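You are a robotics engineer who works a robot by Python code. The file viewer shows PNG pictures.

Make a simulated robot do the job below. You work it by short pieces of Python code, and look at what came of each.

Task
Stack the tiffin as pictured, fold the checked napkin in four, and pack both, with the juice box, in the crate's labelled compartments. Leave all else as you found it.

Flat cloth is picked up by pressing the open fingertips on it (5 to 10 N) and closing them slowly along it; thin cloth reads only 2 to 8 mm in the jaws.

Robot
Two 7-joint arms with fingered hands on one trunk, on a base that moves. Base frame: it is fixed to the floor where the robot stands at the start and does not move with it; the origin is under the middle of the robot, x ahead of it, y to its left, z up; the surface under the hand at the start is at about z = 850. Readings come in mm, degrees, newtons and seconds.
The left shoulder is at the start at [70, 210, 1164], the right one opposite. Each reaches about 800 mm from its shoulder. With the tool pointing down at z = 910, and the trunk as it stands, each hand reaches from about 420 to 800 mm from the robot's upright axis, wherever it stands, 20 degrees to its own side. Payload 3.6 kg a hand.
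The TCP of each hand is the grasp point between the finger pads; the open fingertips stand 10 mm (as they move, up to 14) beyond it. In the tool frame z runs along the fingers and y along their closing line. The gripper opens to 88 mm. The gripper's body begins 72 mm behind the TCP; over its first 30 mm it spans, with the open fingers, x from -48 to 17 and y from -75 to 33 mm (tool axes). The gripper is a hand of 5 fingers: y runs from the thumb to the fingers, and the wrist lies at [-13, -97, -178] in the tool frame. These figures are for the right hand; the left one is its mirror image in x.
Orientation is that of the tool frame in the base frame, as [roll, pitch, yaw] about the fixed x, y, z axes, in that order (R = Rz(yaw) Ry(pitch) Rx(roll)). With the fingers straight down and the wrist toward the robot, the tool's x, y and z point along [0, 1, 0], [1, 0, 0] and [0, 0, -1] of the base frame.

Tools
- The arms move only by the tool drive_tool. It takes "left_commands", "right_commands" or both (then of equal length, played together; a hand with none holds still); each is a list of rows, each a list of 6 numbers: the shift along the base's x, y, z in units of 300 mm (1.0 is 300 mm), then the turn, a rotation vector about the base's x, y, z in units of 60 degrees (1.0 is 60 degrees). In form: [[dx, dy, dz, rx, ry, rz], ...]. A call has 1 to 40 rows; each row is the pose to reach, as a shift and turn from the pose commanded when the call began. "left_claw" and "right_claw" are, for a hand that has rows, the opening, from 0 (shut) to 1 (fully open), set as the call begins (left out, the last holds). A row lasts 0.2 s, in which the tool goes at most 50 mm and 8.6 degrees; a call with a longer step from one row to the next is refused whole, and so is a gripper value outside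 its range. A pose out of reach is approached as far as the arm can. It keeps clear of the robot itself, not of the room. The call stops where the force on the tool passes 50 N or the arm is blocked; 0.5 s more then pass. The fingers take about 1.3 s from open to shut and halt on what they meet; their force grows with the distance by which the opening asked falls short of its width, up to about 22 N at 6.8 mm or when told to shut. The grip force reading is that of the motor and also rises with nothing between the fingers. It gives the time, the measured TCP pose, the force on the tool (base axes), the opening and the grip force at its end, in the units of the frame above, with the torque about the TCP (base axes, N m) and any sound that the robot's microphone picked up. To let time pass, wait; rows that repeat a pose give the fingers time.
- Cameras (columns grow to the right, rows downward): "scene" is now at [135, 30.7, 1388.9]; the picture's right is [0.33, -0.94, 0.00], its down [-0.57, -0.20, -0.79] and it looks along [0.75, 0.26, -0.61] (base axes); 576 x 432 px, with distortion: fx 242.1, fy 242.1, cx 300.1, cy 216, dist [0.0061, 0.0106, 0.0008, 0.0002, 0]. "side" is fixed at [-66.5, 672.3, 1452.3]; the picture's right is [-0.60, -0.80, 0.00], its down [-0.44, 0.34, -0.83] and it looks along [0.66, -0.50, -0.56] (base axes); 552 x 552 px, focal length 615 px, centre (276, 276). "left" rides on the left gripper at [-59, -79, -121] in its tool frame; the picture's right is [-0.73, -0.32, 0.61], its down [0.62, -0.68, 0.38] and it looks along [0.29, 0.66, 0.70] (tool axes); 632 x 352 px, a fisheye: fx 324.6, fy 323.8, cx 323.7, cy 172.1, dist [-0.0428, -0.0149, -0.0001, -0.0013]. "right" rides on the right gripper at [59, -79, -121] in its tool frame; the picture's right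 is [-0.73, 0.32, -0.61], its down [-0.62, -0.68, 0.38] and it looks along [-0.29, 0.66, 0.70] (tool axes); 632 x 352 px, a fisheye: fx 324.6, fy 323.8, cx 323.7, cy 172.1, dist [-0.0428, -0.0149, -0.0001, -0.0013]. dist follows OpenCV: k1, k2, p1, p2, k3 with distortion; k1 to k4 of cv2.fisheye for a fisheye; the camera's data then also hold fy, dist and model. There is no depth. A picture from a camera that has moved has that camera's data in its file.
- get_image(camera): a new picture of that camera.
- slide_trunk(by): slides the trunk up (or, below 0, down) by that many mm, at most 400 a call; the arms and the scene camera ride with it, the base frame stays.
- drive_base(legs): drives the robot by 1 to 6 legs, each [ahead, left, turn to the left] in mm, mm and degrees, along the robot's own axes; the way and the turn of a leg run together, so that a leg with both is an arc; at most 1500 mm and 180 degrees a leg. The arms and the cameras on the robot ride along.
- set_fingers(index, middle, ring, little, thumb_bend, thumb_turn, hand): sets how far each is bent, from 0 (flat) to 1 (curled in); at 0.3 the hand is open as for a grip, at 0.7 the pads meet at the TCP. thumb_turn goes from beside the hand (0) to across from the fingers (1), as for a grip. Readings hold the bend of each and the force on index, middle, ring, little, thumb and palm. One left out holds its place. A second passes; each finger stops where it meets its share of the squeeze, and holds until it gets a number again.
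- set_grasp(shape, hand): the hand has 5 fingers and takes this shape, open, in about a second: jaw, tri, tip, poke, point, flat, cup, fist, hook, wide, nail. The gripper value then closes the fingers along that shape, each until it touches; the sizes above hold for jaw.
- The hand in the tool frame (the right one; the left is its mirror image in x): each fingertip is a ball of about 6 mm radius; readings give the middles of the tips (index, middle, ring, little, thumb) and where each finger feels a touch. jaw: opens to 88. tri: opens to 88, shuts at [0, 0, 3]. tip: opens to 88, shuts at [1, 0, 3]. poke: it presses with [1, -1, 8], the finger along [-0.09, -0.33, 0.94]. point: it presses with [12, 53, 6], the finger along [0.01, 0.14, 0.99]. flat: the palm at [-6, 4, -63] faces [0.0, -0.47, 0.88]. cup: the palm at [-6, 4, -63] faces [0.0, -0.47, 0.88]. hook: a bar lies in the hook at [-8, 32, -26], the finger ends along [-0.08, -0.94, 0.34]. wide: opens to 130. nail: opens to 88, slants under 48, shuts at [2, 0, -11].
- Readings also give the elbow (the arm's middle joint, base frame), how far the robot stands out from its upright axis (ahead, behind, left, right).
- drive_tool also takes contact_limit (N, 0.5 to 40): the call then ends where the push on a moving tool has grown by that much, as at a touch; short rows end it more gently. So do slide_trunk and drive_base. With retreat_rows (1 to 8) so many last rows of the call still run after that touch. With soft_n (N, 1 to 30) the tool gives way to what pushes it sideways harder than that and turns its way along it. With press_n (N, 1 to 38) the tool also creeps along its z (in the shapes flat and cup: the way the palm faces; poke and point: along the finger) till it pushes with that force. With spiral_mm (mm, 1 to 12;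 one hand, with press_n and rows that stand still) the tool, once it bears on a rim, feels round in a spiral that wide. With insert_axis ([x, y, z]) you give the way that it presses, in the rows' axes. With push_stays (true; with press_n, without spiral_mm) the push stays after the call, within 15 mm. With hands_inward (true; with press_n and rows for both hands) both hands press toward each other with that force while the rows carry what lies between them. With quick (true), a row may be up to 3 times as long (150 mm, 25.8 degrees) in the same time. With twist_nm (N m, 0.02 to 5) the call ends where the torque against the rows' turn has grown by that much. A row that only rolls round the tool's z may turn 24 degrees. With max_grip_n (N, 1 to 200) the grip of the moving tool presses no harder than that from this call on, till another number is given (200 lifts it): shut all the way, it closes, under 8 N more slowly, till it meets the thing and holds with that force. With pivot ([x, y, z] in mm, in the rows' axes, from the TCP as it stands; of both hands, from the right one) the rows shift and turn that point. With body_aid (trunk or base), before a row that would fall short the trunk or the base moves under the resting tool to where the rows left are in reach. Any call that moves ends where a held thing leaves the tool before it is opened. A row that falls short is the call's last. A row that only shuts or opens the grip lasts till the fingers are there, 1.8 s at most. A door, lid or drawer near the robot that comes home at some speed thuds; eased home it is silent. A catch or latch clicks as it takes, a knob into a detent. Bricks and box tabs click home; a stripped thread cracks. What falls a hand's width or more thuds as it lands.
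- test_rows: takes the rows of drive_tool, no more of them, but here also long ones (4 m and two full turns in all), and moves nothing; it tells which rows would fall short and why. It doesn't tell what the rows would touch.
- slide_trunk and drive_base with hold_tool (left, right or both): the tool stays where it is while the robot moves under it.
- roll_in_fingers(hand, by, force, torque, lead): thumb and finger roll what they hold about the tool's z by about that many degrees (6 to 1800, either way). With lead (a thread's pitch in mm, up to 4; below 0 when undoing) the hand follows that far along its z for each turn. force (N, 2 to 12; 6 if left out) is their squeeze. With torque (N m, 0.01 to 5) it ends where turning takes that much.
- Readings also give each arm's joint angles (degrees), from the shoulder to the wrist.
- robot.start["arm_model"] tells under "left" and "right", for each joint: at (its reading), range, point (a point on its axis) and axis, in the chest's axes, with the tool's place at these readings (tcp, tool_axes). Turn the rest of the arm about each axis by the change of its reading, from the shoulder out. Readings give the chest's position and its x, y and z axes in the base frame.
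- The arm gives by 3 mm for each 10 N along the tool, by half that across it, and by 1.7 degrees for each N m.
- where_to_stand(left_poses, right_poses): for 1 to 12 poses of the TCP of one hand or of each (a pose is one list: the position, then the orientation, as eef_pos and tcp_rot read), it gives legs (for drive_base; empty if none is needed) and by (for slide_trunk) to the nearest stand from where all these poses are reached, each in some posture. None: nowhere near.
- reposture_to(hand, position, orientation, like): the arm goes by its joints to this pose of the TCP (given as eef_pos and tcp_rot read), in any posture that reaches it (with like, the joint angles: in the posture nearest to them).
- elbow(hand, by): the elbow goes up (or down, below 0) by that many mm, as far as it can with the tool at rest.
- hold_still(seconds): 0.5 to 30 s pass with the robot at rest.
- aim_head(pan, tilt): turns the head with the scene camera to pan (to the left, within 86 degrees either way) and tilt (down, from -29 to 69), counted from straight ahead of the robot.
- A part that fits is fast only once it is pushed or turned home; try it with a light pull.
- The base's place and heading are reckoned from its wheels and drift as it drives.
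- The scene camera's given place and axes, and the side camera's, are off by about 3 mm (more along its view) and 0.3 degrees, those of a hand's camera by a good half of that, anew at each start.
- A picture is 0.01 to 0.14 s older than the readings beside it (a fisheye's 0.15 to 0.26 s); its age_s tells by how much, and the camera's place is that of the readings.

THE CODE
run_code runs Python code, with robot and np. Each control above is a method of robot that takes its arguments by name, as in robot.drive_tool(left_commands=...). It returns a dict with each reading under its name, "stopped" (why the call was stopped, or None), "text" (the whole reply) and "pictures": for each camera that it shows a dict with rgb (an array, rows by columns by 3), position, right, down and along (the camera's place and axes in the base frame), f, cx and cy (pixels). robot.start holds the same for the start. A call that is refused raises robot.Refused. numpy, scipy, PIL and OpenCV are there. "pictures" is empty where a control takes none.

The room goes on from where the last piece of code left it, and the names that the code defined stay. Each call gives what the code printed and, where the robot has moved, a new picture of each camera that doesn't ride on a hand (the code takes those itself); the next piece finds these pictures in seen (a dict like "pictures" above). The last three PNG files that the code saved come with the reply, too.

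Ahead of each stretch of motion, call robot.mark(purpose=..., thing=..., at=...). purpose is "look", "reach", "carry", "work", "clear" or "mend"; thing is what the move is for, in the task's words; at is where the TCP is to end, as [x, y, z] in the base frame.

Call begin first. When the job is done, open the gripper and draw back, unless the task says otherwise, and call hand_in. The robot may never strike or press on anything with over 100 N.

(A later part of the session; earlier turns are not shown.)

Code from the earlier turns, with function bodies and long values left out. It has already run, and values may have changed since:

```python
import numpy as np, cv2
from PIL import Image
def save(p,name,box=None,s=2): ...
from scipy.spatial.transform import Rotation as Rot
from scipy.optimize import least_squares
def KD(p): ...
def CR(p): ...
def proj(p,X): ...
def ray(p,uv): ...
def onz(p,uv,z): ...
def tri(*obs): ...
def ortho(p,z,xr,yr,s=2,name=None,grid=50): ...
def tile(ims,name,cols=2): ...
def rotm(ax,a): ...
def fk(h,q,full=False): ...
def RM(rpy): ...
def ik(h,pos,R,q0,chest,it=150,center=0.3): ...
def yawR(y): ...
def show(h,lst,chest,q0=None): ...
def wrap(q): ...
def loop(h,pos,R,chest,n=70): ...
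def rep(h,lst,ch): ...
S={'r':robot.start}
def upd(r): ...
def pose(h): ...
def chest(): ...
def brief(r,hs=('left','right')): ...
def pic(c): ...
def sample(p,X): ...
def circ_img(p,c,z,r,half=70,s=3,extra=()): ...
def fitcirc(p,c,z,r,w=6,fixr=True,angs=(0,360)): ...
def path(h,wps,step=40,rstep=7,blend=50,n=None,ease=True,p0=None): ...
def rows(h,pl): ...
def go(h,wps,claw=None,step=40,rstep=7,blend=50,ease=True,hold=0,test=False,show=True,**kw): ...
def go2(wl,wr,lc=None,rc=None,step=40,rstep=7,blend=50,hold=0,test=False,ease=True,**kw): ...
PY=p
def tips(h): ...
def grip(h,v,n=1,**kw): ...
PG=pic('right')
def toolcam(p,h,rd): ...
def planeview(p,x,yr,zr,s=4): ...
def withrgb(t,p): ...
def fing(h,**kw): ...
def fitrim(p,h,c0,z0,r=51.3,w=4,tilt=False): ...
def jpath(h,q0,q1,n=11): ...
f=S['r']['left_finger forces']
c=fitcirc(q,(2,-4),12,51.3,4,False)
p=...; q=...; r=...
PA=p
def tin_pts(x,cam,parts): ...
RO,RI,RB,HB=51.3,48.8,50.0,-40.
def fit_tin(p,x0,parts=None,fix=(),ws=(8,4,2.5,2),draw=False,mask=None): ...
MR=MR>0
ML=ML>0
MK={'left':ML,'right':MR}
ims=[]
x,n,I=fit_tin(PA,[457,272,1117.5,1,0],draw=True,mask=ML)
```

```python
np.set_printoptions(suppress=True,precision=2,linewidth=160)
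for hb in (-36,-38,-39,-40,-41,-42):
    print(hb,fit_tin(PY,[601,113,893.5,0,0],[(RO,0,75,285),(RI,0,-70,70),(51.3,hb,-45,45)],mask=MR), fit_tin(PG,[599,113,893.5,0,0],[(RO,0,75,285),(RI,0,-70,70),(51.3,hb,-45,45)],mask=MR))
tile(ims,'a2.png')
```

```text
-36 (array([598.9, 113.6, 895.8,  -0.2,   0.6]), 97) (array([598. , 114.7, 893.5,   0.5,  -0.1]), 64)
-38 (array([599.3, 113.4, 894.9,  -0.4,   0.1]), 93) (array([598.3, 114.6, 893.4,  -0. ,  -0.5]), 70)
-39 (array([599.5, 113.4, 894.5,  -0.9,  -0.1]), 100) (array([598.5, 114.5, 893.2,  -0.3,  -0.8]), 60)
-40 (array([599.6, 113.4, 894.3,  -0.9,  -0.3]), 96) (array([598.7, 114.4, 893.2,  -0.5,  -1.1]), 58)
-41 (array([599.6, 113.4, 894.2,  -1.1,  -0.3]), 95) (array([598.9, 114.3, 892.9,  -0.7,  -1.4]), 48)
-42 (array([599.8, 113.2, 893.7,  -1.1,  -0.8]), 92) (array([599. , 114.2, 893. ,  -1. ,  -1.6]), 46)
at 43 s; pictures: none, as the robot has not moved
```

View /workdir/runs/start0/a.png

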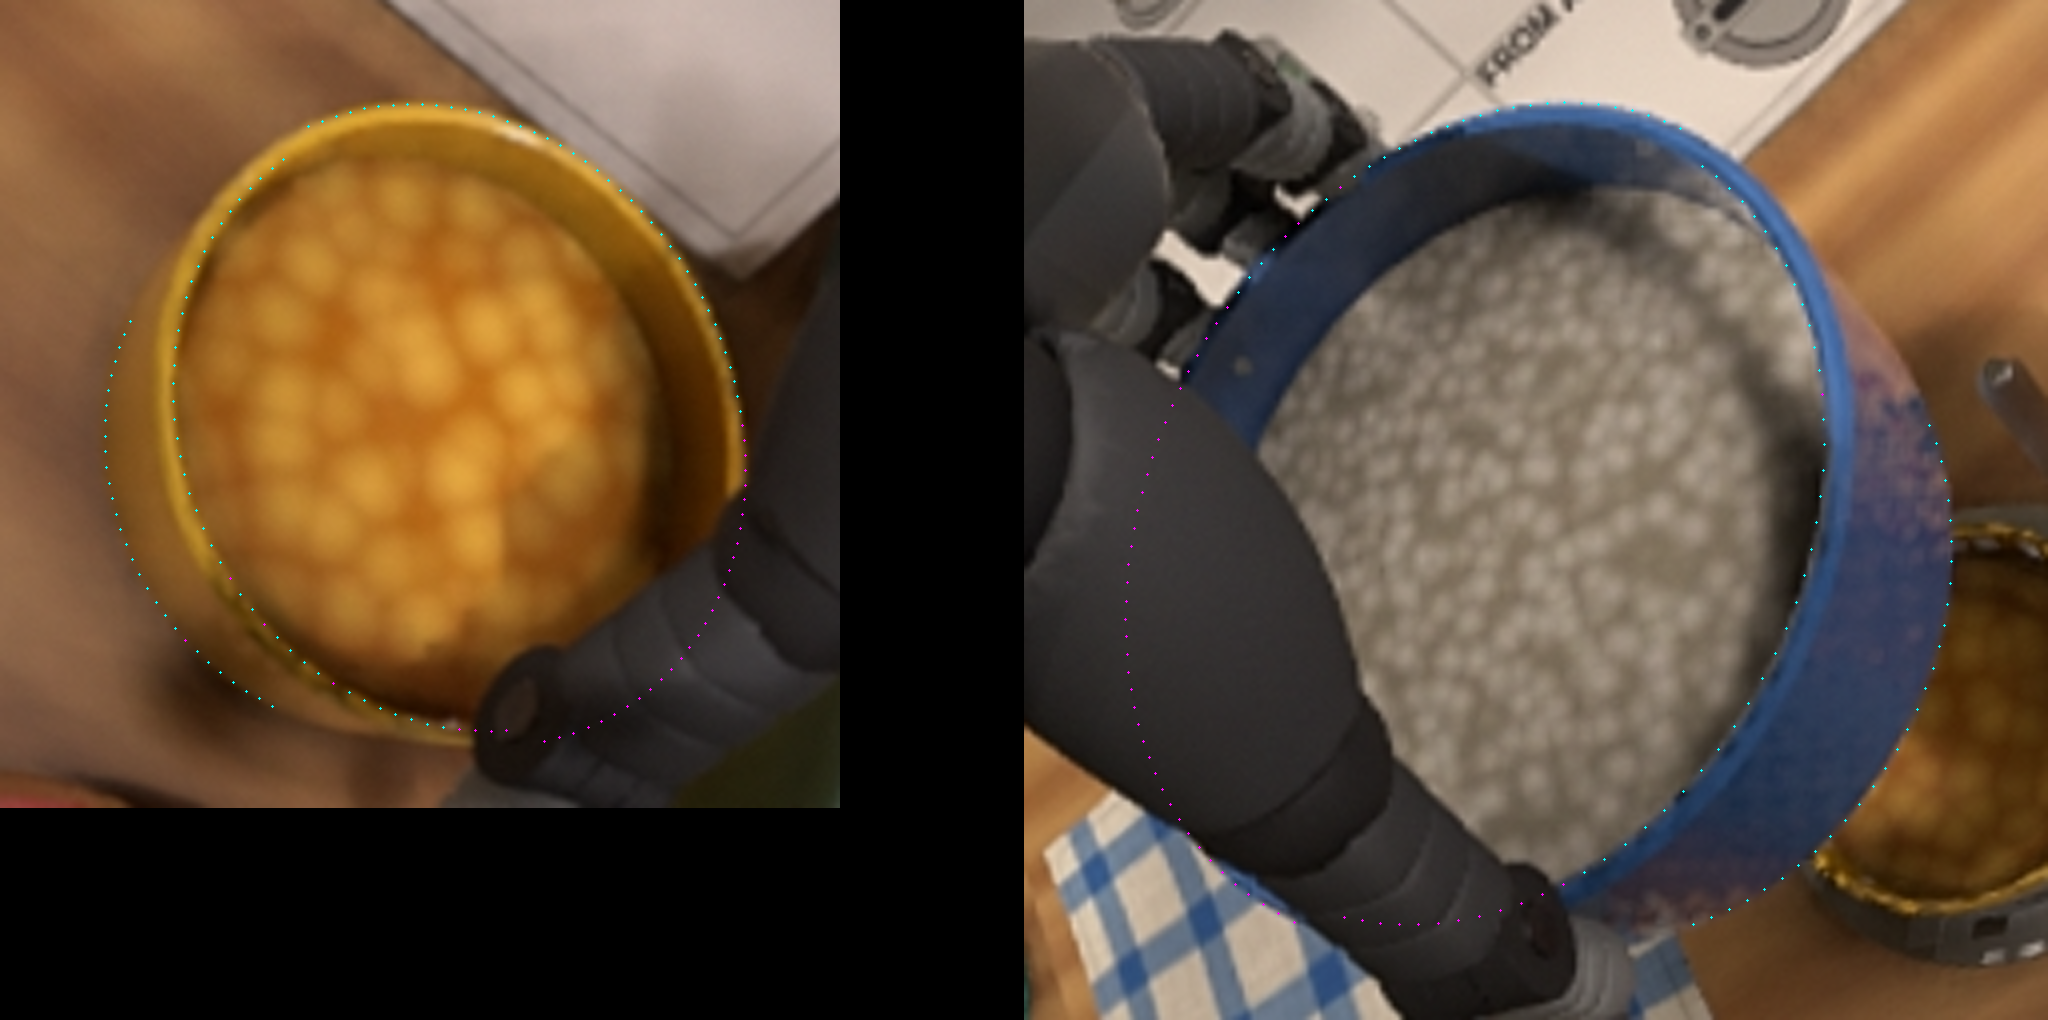

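```python
RB,HB=51.3,-38.
def held(p,h,tool0):
    pos,R=pose(h); c=pos+R@np.array(tool0); x,n,I=fit_tin(p,[*c,0,0],mask=MK[h],draw=True)
    Rt=Rot.from_rotvec(np.radians([x[3],x[4],0])).as_matrix(); b=x[:3]+Rt@[0,0,-43]
    print('held rim',x,n,'tool',R.T@(x[:3]-pos),'foot',b); return x,b,Rt,I
x,b,Rt,I=held(PA,'left',[0,4,-11])
pos,R=pose('left')
d=np.array([456.5,274.1])-b[:2]
r=go('left',[([pos[0]+d[0],pos[1]+d[1],1060],None),([pos[0]+d[0],pos[1]+d[1],955],None)],step=22)
p=pic('left'); PB=p; save(p,'l.png')
x,b,Rt,I=held(p,'left',[0,4,-11])
print('frame',fitcirc(p,(457,274),855,68.7,5,True))
tile([circ_img(p,(456.5,274),899,51.3,half=85,s=4,extra=(48.8,)),circ_img(p,(456.5,274),855,68.7,half=85,s=4)],'a.png')
```

```text
held rim [ 456.2  270.9 1115.6    2.     0.4] 73 tool [ 1.12  3.97 -9.68] foot [ 455.9   272.4  1072.63]
t 45.6 stopped None base [51.7, 251.8, 0.4] chest [58.9, 249.5, 1226.8]
  left pos [452.9, 273.0, 954.7] rot [179.8, -0.4, 86.1] F [-0.3, 0.8, -1.3] M [-0.03, 0.03, -0.02] w 97.4 gf 24.8 ff [9.1, 8.2, 7.7, 0.0, 25.4, 0.1]
     q [110.2, 13.9, -128.5, 131.1, 46.1, -70.6, 126.8] elbow [415.4, 513.0, 1313.6]
  >> left joints allow a turn about the tool's z of: [70.0, -90.0]
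held rim [456.7 274.3 965.9   2.6   0.6] 70 tool [  1.63   3.74 -11.18] foot [456.25 276.25 922.95]
frame (array([456.4, 274.3]), 68.7, 60)
at 46 s; pictures: scene, side, l.png, a.png
```

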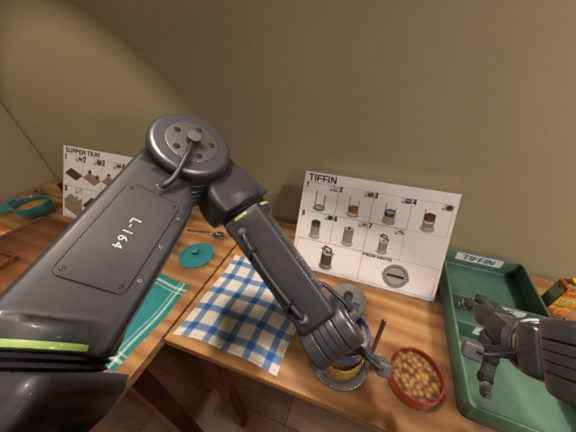

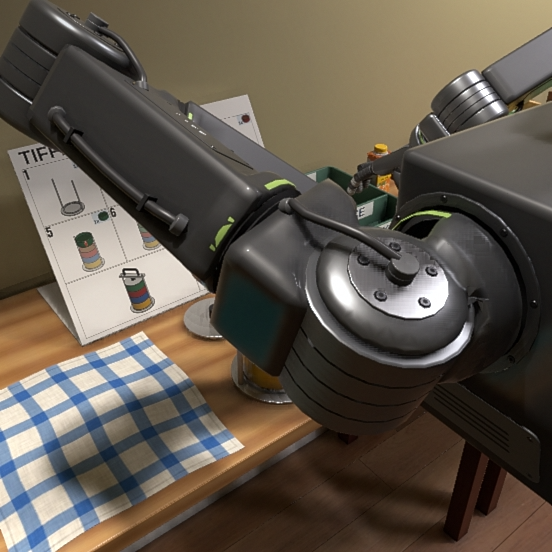

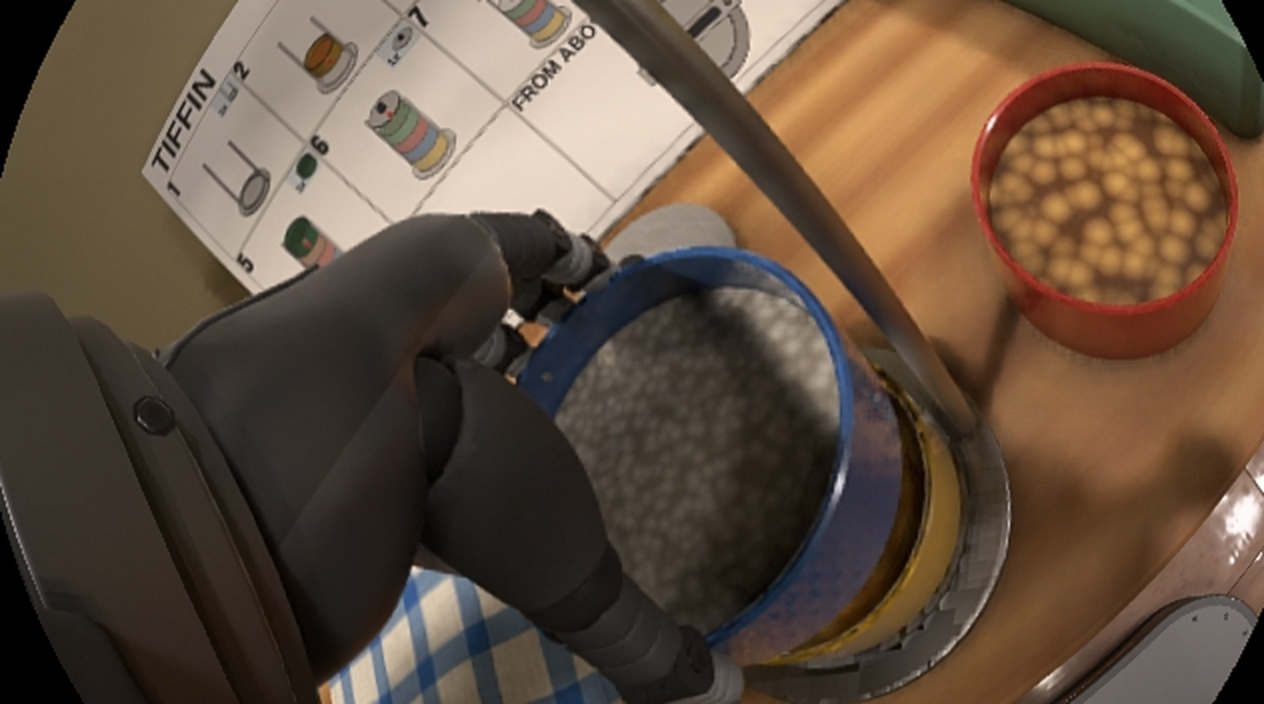

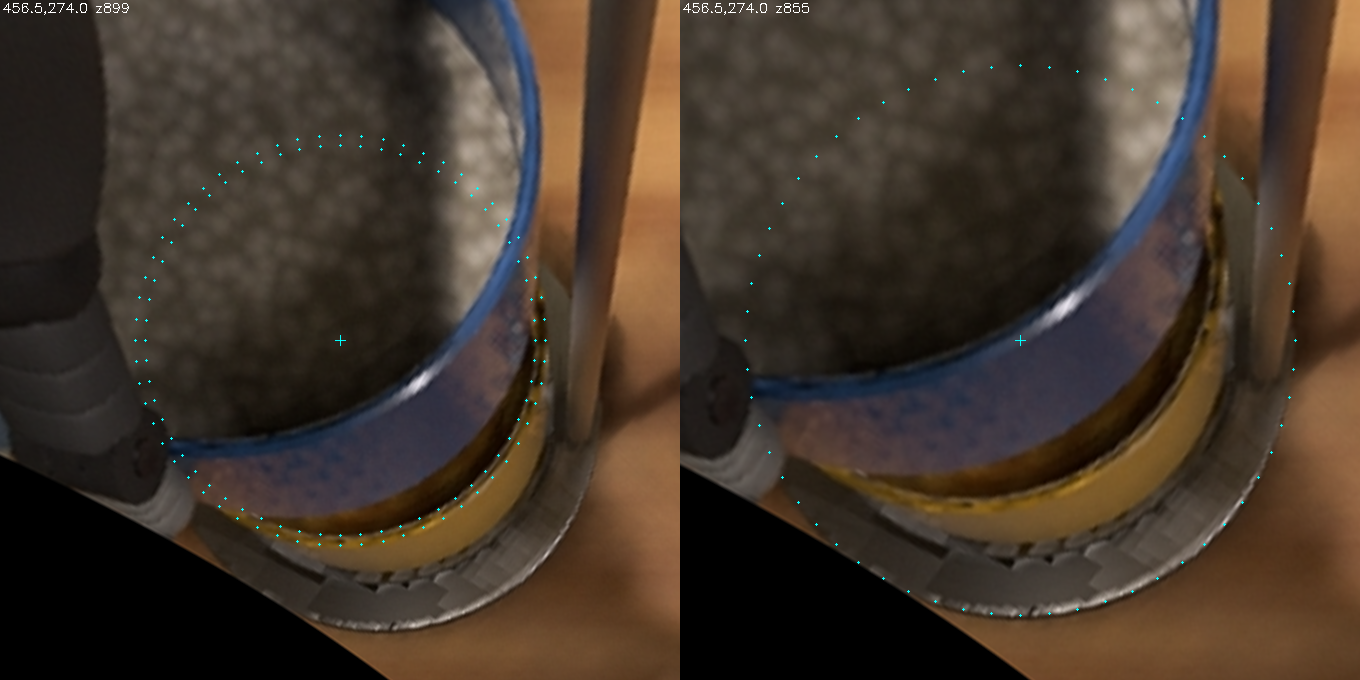

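```python
def level_pose(h,x,Rt,target_rim,k=0.9):
    pos,R=pose(h); C=Rot.from_rotvec(-k*Rot.from_matrix(Rt).as_rotvec()).as_matrix()
    return np.array(target_rim,float)+C@(pos-x[:3]),C@R
p1,R1=level_pose('left',x,Rt,[456.3,274.1,950]); p2=p1+[0,0,-17]
print(p1)
r=go('left',[(p1,R1),(p2,R1)],step=4,rstep=1,blend=3,ease=False,contact_limit=6)
p=pic('left'); save(p,'l.png')
x,b,Rt,I=held(p,'left',[1,4,-11])
print('frame',fitcirc(p,(457,274),855,68.7,5,True))
```

```text
[452.61 272.34 938.83]
t 48.1 stopped stopped in row 9 (left hand): the force on the tool changed by as much as was asked; the commanded pose now lies on the row's line, as far along as the tool got base [51.7, 251.8, 0.4] chest [58.2, 249.8, 1226.7]
  left pos [452.0, 272.2, 927.8] rot [179.0, 2.0, 86.0] F [0.1, 0.7, 0.5] M [0.0, -0.03, -0.02] w 97.3 gf 25.4 ff [9.4, 8.3, 7.8, 0.0, 25.4, 0.0]
     q [104.9, 13.8, -131.2, 130.0, 37.9, -70.9, 130.8] elbow [421.2, 518.0, 1285.7]
  >> left joints allow a turn about the tool's z of: [360.0, -70.0] | stopped in row 9 (left hand): the force on the tool changed by as much as was asked; the commanded pose now lies on the row's line, as far along as the tool got
held rim [453.6 272.4 938.7   0.2   0. ] 78 tool [ -0.07   1.77 -10.87] foot [453.6  272.55 895.7 ]
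frame (array([454.7, 272.8]), 68.7, 47)
at 48 s; pictures: scene, side, l.png
```

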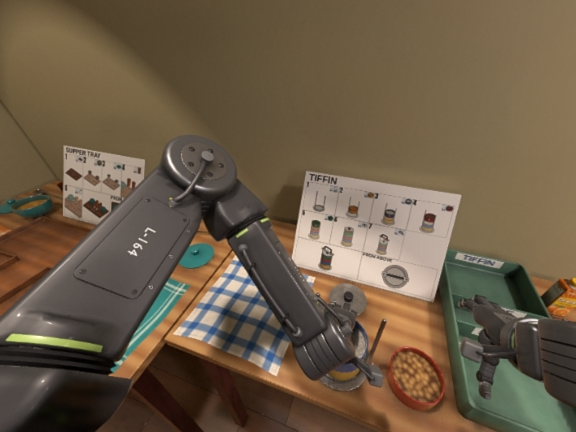

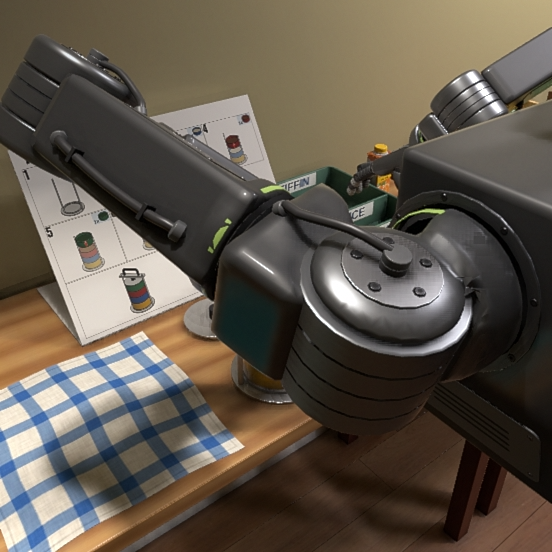

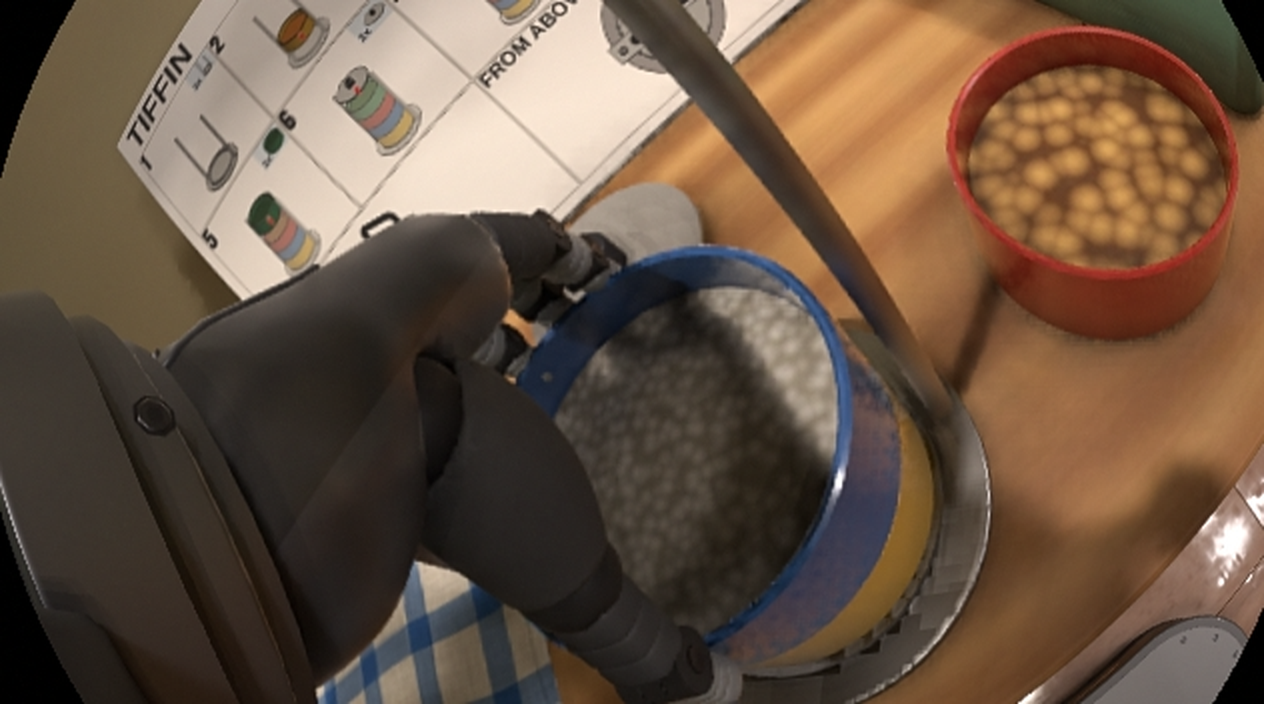

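```python
robot.mark(purpose='clear',thing='blue tin',at=[500,520,1100])
r=grip('left',1.0,n=3)
r=go('left',[([452,272,990],-4)],step=30)
p=pic('left'); print('blue',fit_tin(p,[455,273,938,0,0],mask=ML),'red',fit_tin(p,[463,117,893.5,0,0],mask=ML))
r=go('left',[([452,272,1100],-4),([500,520,1105],0)],blend=30)
PR=pic('right'); print('red',fit_tin(PR,[462,117,893.5,0,0],mask=MR),fit_tin(PR,[462,117,893.5,0,0],mask=MR,fix=(2,3,4)))
save(PR,'r.png')
go('right',[([457,120,960],0),([457,120,881],0)],test=True)
```

```text
t 49.3 stopped None base [51.7, 251.7, 0.4] chest [58.1, 249.7, 1226.8]
  left pos [452.8, 273.8, 925.4] rot [179.0, 2.0, 86.0] F [0.1, 0.1, 0.5] M [0.02, -0.02, 0.0] w 128.1 gf 0.1 ff [0.0, 0.1, 0.0, 0.1, 0.0, 0.0]
     q [104.9, 14.0, -131.4, 130.0, 37.7, -70.8, 130.7] elbow [418.3, 519.3, 1283.2]
  >> left joints allow a turn about the tool's z of: [360.0, -70.0]
  tips [[-5.2, 69.1, -11.6], [9.6, 69.0, -9.9], [23.8, 67.8, -12.9], [39.5, 66.5, -33.4], [3.6, -67.9, -11.0]] bend [0.14, 0.16, 0.15, 0.0, 0.0, 1.0]
{}
t 50.9 stopped None base [51.7, 251.8, 0.4] chest [59.0, 249.3, 1227.6]
  left pos [451.5, 272.2, 988.2] rot [-179.6, 0.2, 86.1] F [1.0, 0.9, -0.1] M [-0.01, 0.01, -0.02] w 129.6 gf 0.1 ff [0.1, 0.1, 0.0, 0.0, 0.0, 0.0]
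     q [114.5, 16.0, -124.8, 132.8, 52.2, -69.9, 123.6] elbow [403.4, 526.1, 1339.6]
  >> left joints allow a turn about the tool's z of: [70.0, -100.0]
blue (array([453.6, 272.5, 937.1,  -1.1,  -3.8]), 97) red (array([459.9, 116. , 890.4,  -0.6,   1.7]), 96)
t 54.6 stopped None base [51.7, 251.8, 0.4] chest [57.2, 250.3, 1225.4]
  left pos [501.8, 517.7, 1107.3] rot [-180.0, 0.1, 89.7] F [0.0, 0.6, 0.5] M [-0.02, -0.01, -0.02] w 129.6 gf 0.0 ff [0.0, 0.1, 0.1, 0.0, 0.1, 0.0]
     q [134.6, 74.0, -125.8, 132.7, 71.4, -67.5, 61.2] elbow [211.6, 754.4, 1289.3]
  >> left joints allow a turn about the tool's z of: [120.0, -60.0]
red (array([463.2, 115.9, 884.8,   1.9, -11.1]), 67) (array([462.9, 117.3, 893.5,   0. ,   0. ]), 105)
every row is in reach
right fingertips at the last pose, as now bent (base frame): [[527.0, 126.0, 893.0], [527.0, 111.0, 892.0], [527.0, 97.0, 895.0], [522.0, 81.0, 914.0], [385.0, 120.0, 893.0]]
at 55 s; pictures: scene, side, r.png
```

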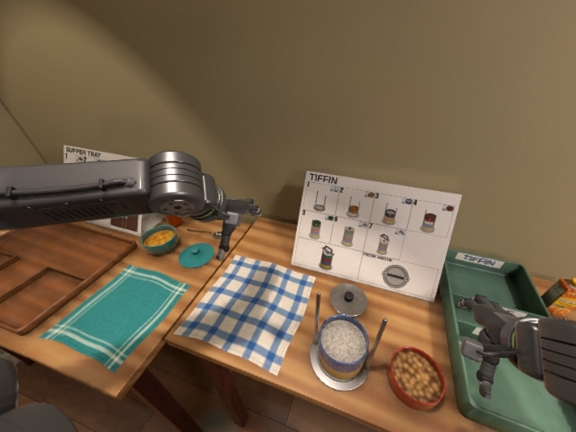

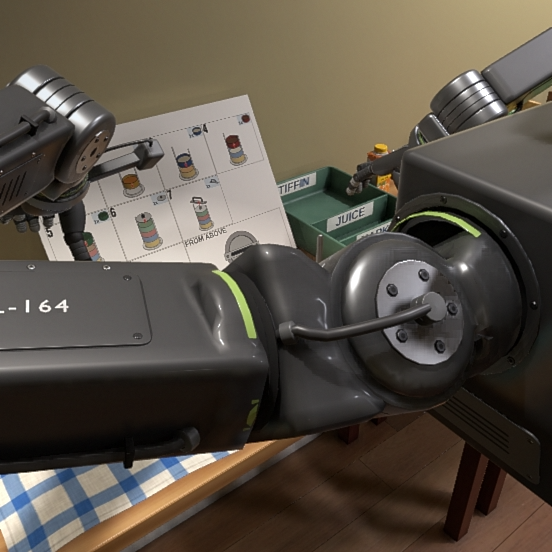

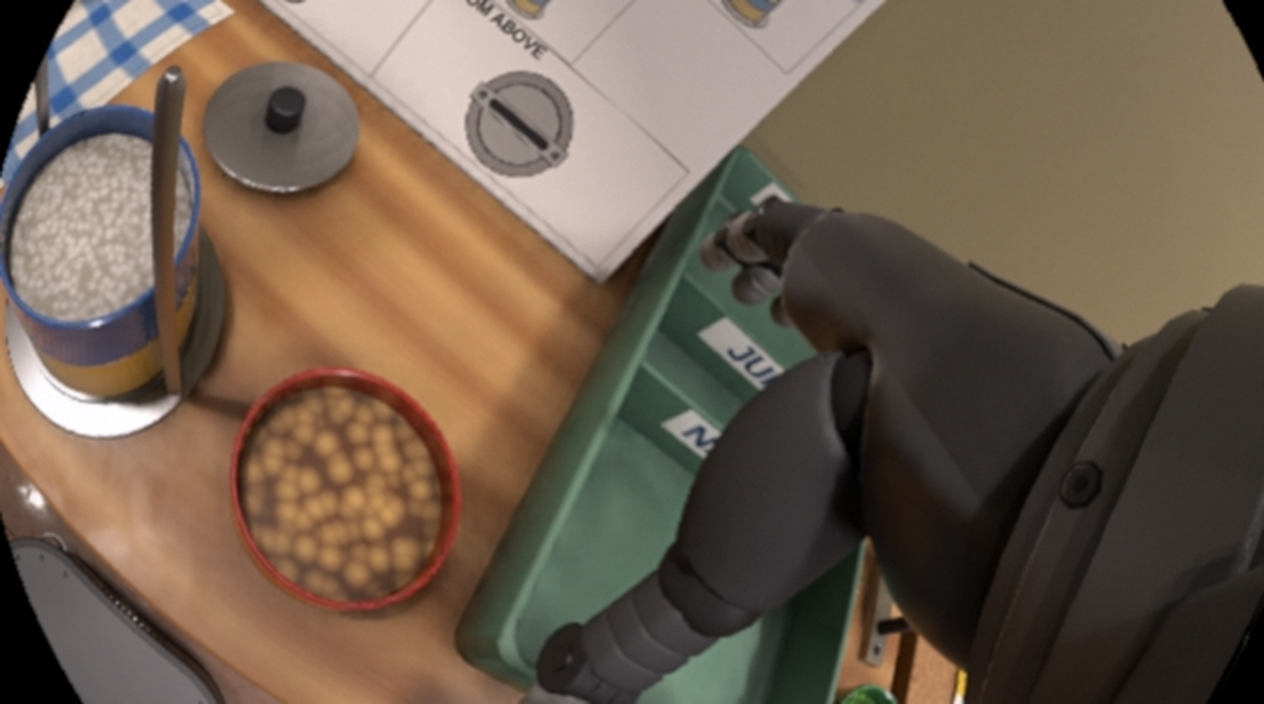

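```python
robot.mark(purpose='reach',thing='red tin',at=[456.5,124,881])
go('right',[([456.5,124,945],0),([456.5,124,880],0)],step=28,blend=30)
p=pic('right'); x,b,Rt,I=held(p,'right',[-7,6,-12.5])
ok=max(S['r']['right_finger forces'])<3
if ok:
    r=fing('right',index=0.5,middle=0.5,ring=0.5,thumb_bend=0.55)
    robot.mark(purpose='carry',thing='red tin',at=[453,279,965])
    pos,_=pose('right')
    r=go('right',[([pos[0],pos[1],925],None)],step=20)
    print(r['right_fingertips'],r['right_touch'])
p=pic('right'); save(p,'r.png'); x,b,Rt,I=held(p,'right',[-6,4,-12]); Image.fromarray(I).save('a.png')
```

```text
t 56.6 stopped None base [51.7, 251.7, 0.4] chest [57.6, 251.3, 1227.3]
  right pos [452.7, 123.7, 879.7] rot [-179.9, -0.2, 90.0] F [0.0, -0.6, 0.2] M [0.0, -0.03, -0.03] w 128.8 gf 0.1 ff [0.1, 0.1, 0.1, 0.0, 0.0, 0.0]
     q [93.5, 38.1, -134.3, 132.9, -157.8, 72.0, -60.8] elbow [381.5, -127.5, 1222.9]
  >> right joints allow a turn about the tool's z of: [270.0, -60.0]
held rim [460.8 117.9 891.2  -0.   -0.3] 65 tool [ -5.76   8.08 -11.53] foot [461.03 117.9  848.2 ]
t 57.7 stopped None base [51.7, 251.8, 0.4] chest [57.2, 251.4, 1227.4]
  right pos [453.8, 124.2, 882.0] rot [-180.0, -0.1, 90.0] F [0.9, 0.2, 4.8] M [-0.02, 0.03, 0.04] w 99.1 gf 25.9 ff [10.1, 8.2, 7.7, 0.0, 25.3, 0.1]
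     q [93.8, 38.2, -134.2, 133.0, -157.6, 72.1, -60.9] elbow [380.2, -130.8, 1224.1]
  tips [[6.0, 59.2, -4.2], [-10.2, 59.7, -4.1], [-25.0, 56.4, -5.2], [-39.5, 66.6, -33.0], [-12.0, -53.0, -3.1]] bend [0.24, 0.23, 0.25, 0.0, 0.0, 1.0] touch [[6.6, 54.4, -13.3], [-9.6, 56.3, -3.8], [-24.3, 53.6, -4.8], None, [-9.9, -46.1, -13.2]]
t 59.1 stopped stopped in row 5 (right hand): the held thing left the tool; the commanded pose is now the measured one base [51.7, 251.8, 0.4] chest [57.8, 251.2, 1227.3]
  right pos [453.4, 125.0, 908.2] rot [-179.9, -0.2, 90.0] F [-1.0, -0.3, 0.2] M [0.01, 0.0, 0.01] w 54.3 gf 0.1 ff [0.1, 0.0, 0.0, 0.0, 0.0, 0.1]
     q [97.7, 39.7, -132.5, 136.0, -153.1, 72.7, -63.0] elbow [379.4, -133.6, 1240.1]
  >> right joints allow a turn about the tool's z of: [270.0, -60.0] | stopped in row 5 (right hand): the held thing left the tool; the commanded pose is now the measured one
Traceback (most recent call last):
  File "code33", line 11, in <module>
    print(r['right_fingertips'],r['right_touch'])
                                ~^^^^^^^^^^^^^^^
KeyError: 'right_touch'
at 59 s; pictures: scene, side
```

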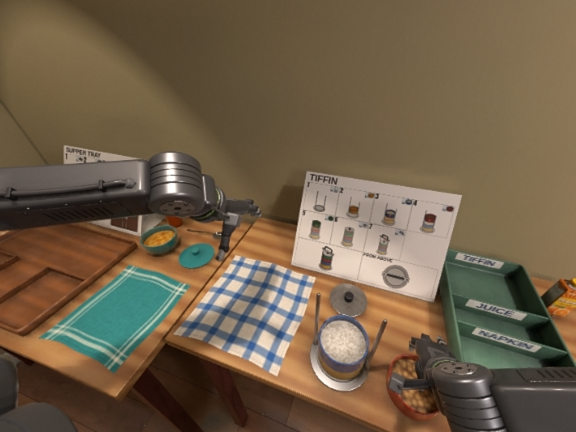

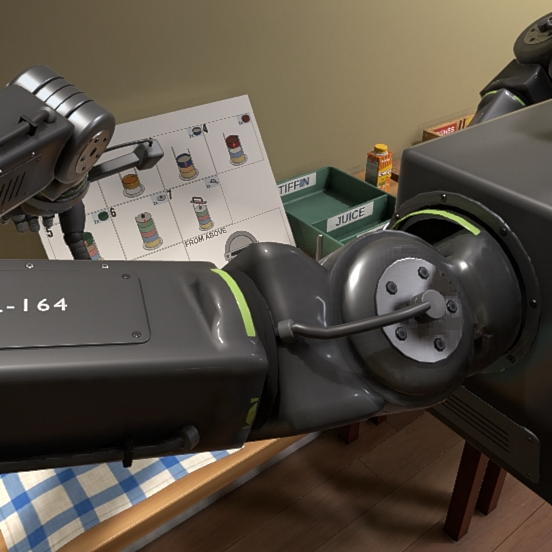

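```python
p=pic('right'); save(p,'r.png'); print(S['r']['right_fingertips'])
x,n,I=fit_tin(p,[461,118,892,0,0],mask=MR,draw=True); print(x,n)
save(pic('scene'),'a.png',(280,280,500,432),5)
```

```text
[[7.2, 44.7, 1.0], [-9.7, 46.9, -0.9], [-23.5, 41.9, -1.1], [-39.5, 66.6, -33.0], [-10.3, -22.0, 4.1]]
[456.4 120.2 904.8 -20.8   9.2] 33
at 59 s; pictures: r.png, a.png
```

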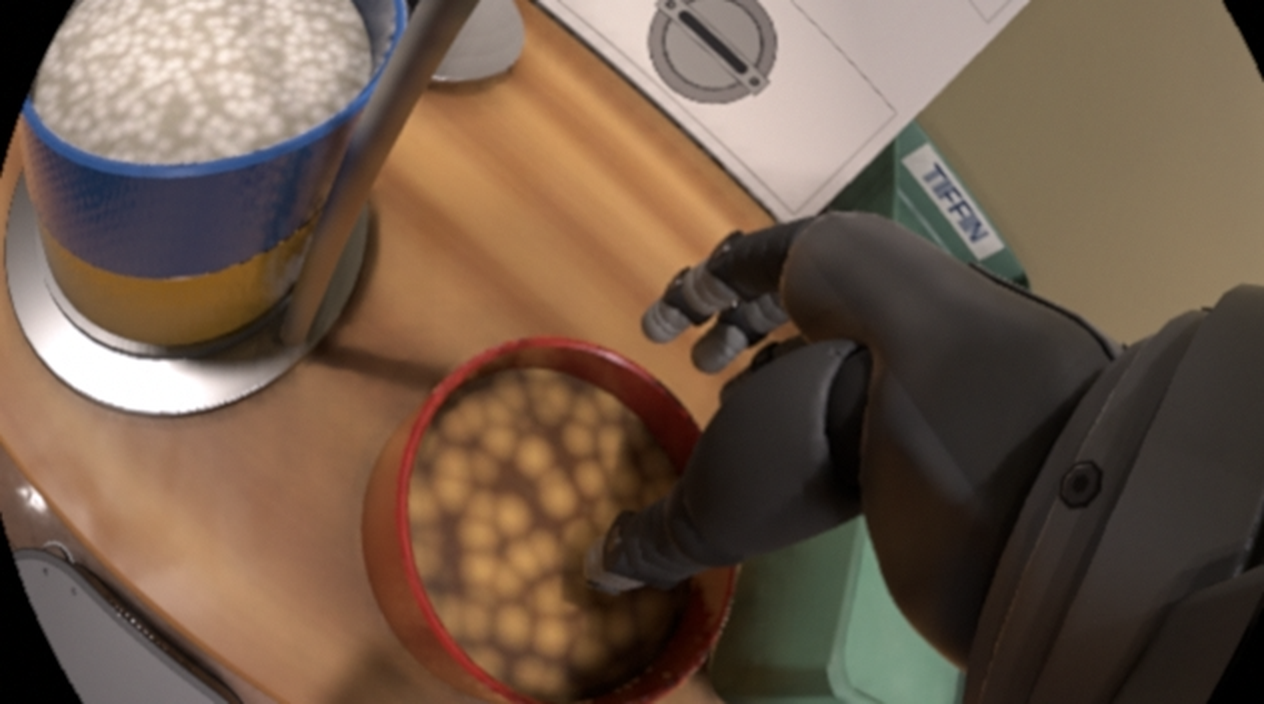

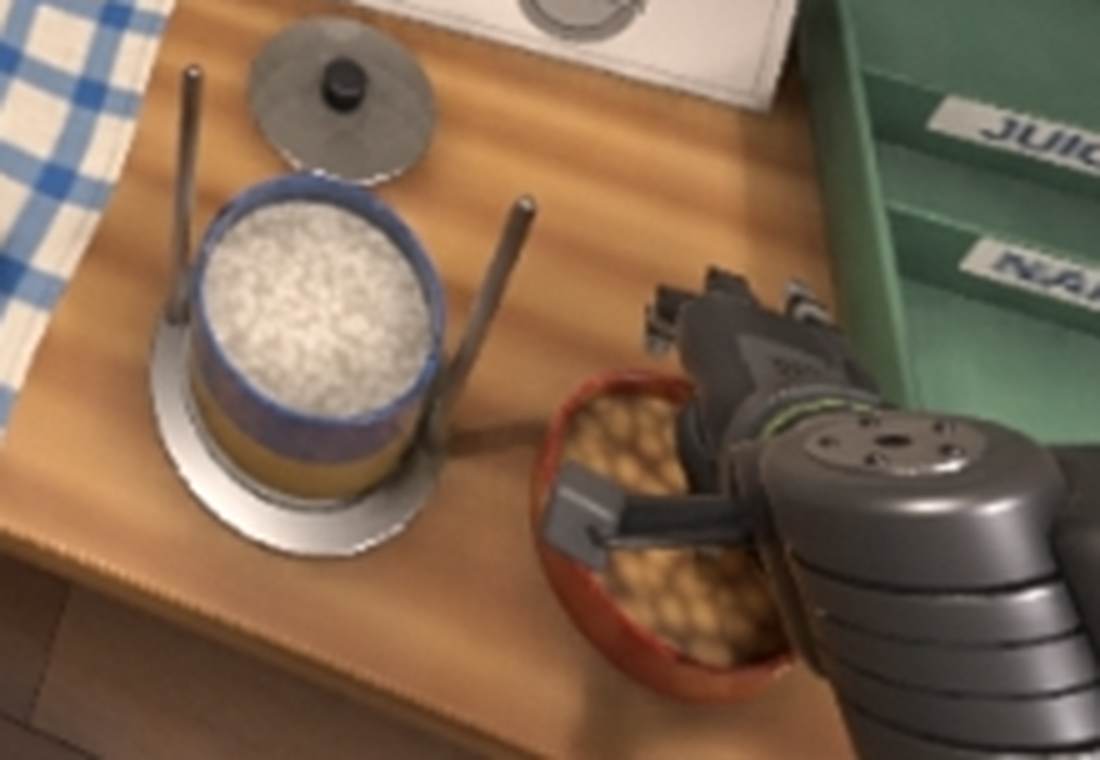

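```python
x,n,I=fit_tin(p,[445,118,892.5,0,0],mask=MR,draw=True,fix=(2,3,4),ws=(14,8,4,2)); print(x,n)
x,n,I=fit_tin(p,x,mask=MR,draw=True,ws=(3,2)); print(x,n); Image.fromarray(I).save('a.png')
go('right',[([x[0]-4,x[1]+5,912],0),([x[0]-4,x[1]+5,876],0),([x[0],x[1]+5,1000],0),([453,150,1105],0),([453,278,1105],-3),([453,278,965],-3)],test=True)
```

```text
[446.1 119.7 892.5   0.    0. ] 83
[446.  119.6 892.7   0.4  -0.1] 80
every row is in reach
right fingertips at the last pose, as now bent (base frame): [[500.0, 282.0, 963.0], [501.0, 265.0, 965.0], [495.0, 251.0, 965.0], [518.0, 235.0, 997.0], [432.0, 268.0, 960.0]]
at 59 s; pictures: scene, side, a.png
```

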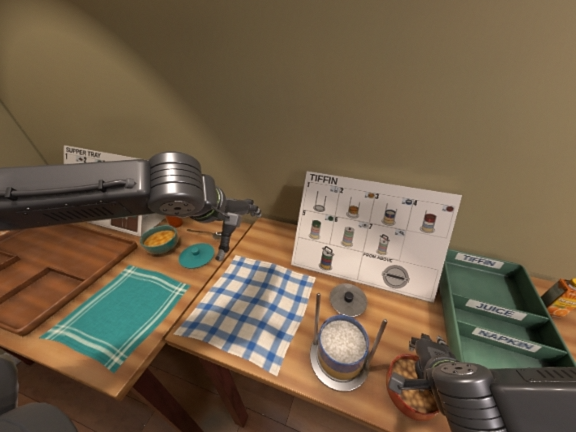

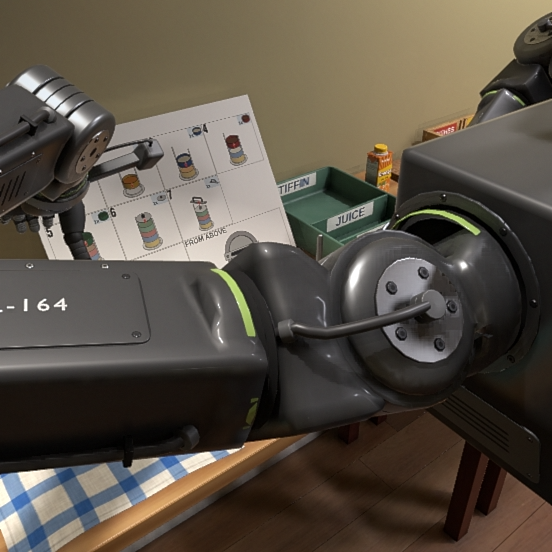

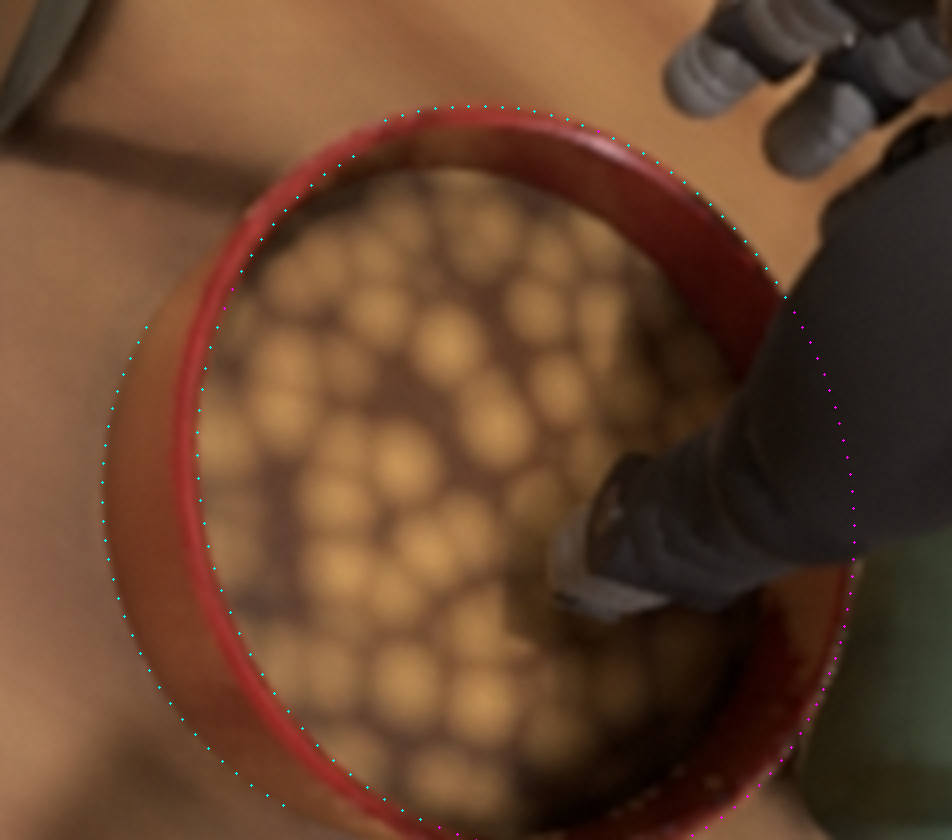

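```python
robot.mark(purpose='mend',thing='red tin',at=[442,124,876])
go('right',[([442,124,911],0)],claw=1.0,step=4,ease=False,hold=2)
go('right',[([442,124,876],0)],step=15)
p=pic('right'); x,b,Rt,I=held(p,'right',[-4,4,-16.5])
if max(S['r']['right_finger forces'])<3:
    r=fing('right',index=0.5,middle=0.5,ring=0.5,thumb_bend=0.55)
p=pic('right'); save(p,'r.png'); x,b,Rt,I=held(p,'right',[-4,4,-15.5])
```

```text
t 60.6 stopped None base [51.7, 251.7, 0.4] chest [57.6, 251.3, 1227.3]
  right pos [444.0, 122.6, 911.6] rot [-179.9, -0.2, 90.0] F [-0.2, -0.7, 0.5] M [-0.02, -0.02, -0.02] w 129.6 gf 0.1 ff [0.0, 0.0, 0.0, 0.0, 0.1, 0.0]
     q [97.6, 40.3, -132.7, 138.5, -153.9, 74.6, -62.2] elbow [375.1, -141.0, 1241.4]
  >> right joints allow a turn about the tool's z of: [270.0, -60.0]
t 62.0 stopped None base [51.7, 251.7, 0.4] chest [57.4, 251.2, 1227.3]
  right pos [440.5, 124.6, 874.8] rot [-179.9, 0.5, 90.0] F [-0.8, 0.8, 0.7] M [0.0, 0.03, -0.01] w 129.8 gf 0.0 ff [0.1, 0.1, 0.0, 0.1, 0.6, 0.0]
     q [91.3, 37.9, -134.2, 134.3, -159.7, 74.9, -59.9] elbow [384.4, -129.3, 1214.3]
  >> right joints allow a turn about the tool's z of: [270.0, -10.0]
held rim [444.7 119.6 891.7   0.1  -0.1] 61 tool [ -5.15   4.17 -16.86] foot [444.78 119.68 848.7 ]
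t 63.4 stopped None base [51.8, 251.8, 0.4] chest [56.7, 252.3, 1227.6]
  right pos [440.6, 125.0, 876.8] rot [-179.9, 0.5, 90.0] F [-0.3, 0.0, 5.7] M [-0.03, -0.05, -0.07] w 97.6 gf 27.8 ff [11.5, 5.9, 9.3, 0.0, 28.7, 0.0]
     q [91.7, 38.0, -134.1, 134.4, -159.2, 74.9, -60.0] elbow [380.5, -128.9, 1215.8]
  tips [[6.8, 55.9, -3.4], [-10.0, 56.5, -2.1], [-24.8, 52.2, -3.1], [-39.0, 64.7, -30.2], [-13.3, -54.4, -4.7]] bend [0.28, 0.26, 0.29, 0.0, 0.0, 1.0] touch [[8.0, 50.9, -17.8], [-10.7, 52.5, -1.8], [-23.9, 49.4, -2.7], None, [-10.5, -49.2, -17.4]]
held rim [442.9 119.3 893.3  -0.1  -0.1] 59 tool [ -5.84   2.27 -16.45] foot [442.98 119.22 850.3 ]
at 63 s; pictures: scene, side, r.png
```

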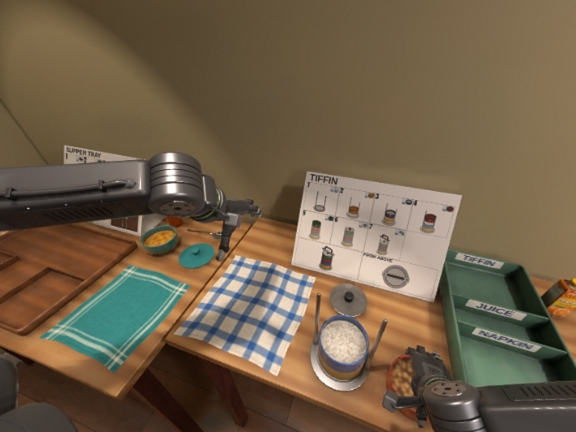

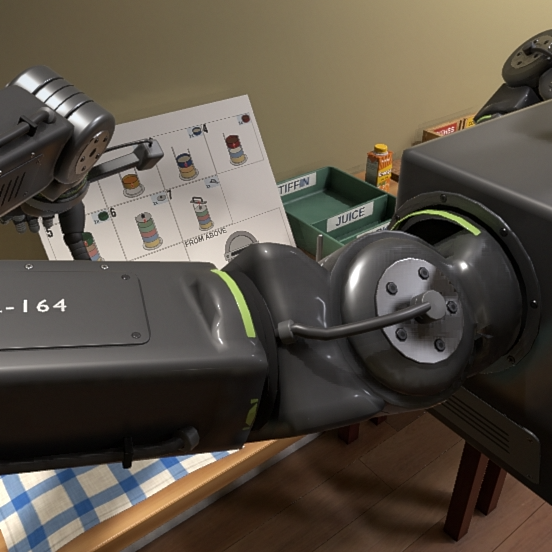

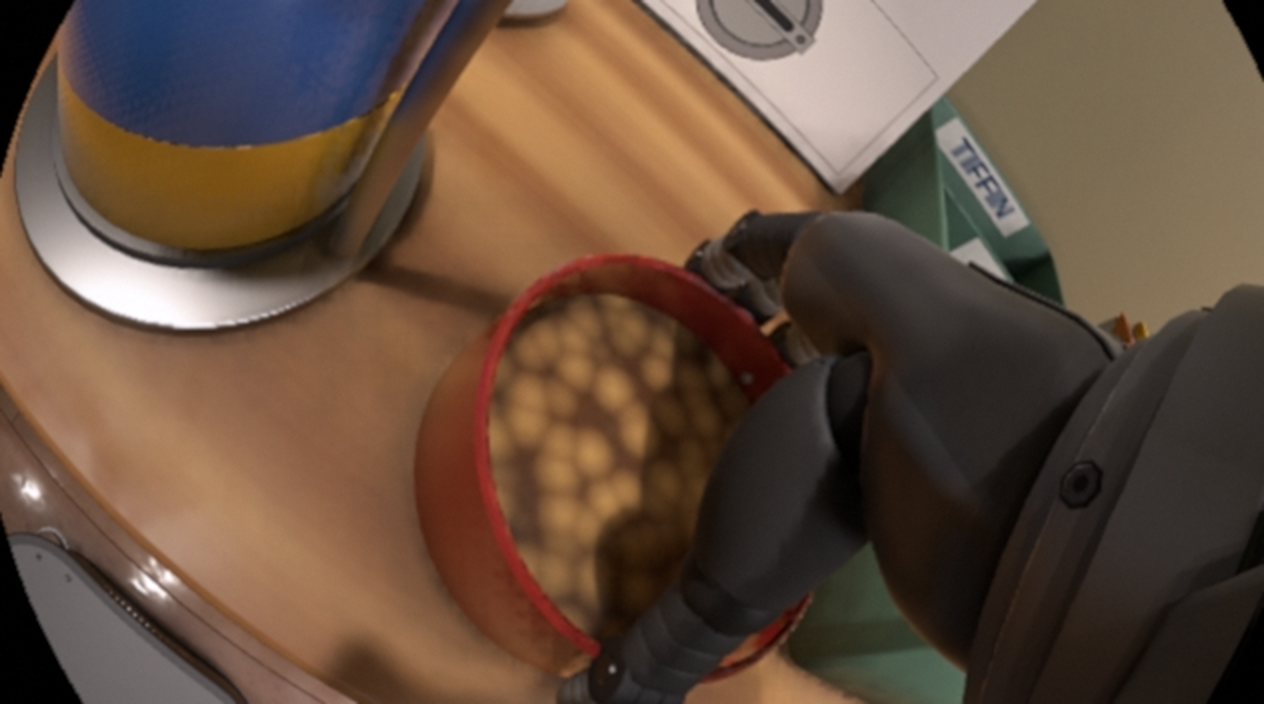

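```python
robot.mark(purpose='carry',thing='red tin',at=[453,279,962])
pos,_=pose('right')
r=go('right',[(pos+[0,0,12],None)],step=3,ease=False,hold=1)
print(r['right_fingertips'],r.get('right_touch'))
p=pic('right'); save(p,'r.png'); x,b,Rt,I=held(p,'right',[-5,3,-15])
```

```text
t 64.7 stopped None base [51.7, 251.7, 0.4] chest [57.2, 251.9, 1227.8]
  right pos [440.8, 123.9, 887.0] rot [180.0, 0.3, 89.9] F [-0.5, 0.7, -2.7] M [0.03, 0.01, -0.01] w 96.8 gf 26.9 ff [11.2, 5.9, 9.3, 0.0, 27.4, 0.1]
     q [93.3, 38.6, -133.4, 135.9, -157.6, 75.3, -60.7] elbow [381.9, -131.3, 1222.2]
  >> right joints allow a turn about the tool's z of: [270.0, -60.0]
[[6.8, 55.9, -3.4], [-9.4, 57.8, -2.3], [-24.8, 52.2, -3.1], [-39.0, 64.7, -30.2], [-11.5, -54.1, -3.3]] [[8.2, 51.7, -16.6], [-10.5, 53.1, -1.7], [-24.0, 49.3, -3.0], None, [-10.4, -49.3, -16.9]]
held rim [441.2 121.  907.8  -1.7   2. ] 47 tool [ -3.01   0.41 -20.78] foot [439.7  119.72 864.85]
at 65 s; pictures: scene, side, r.png
```

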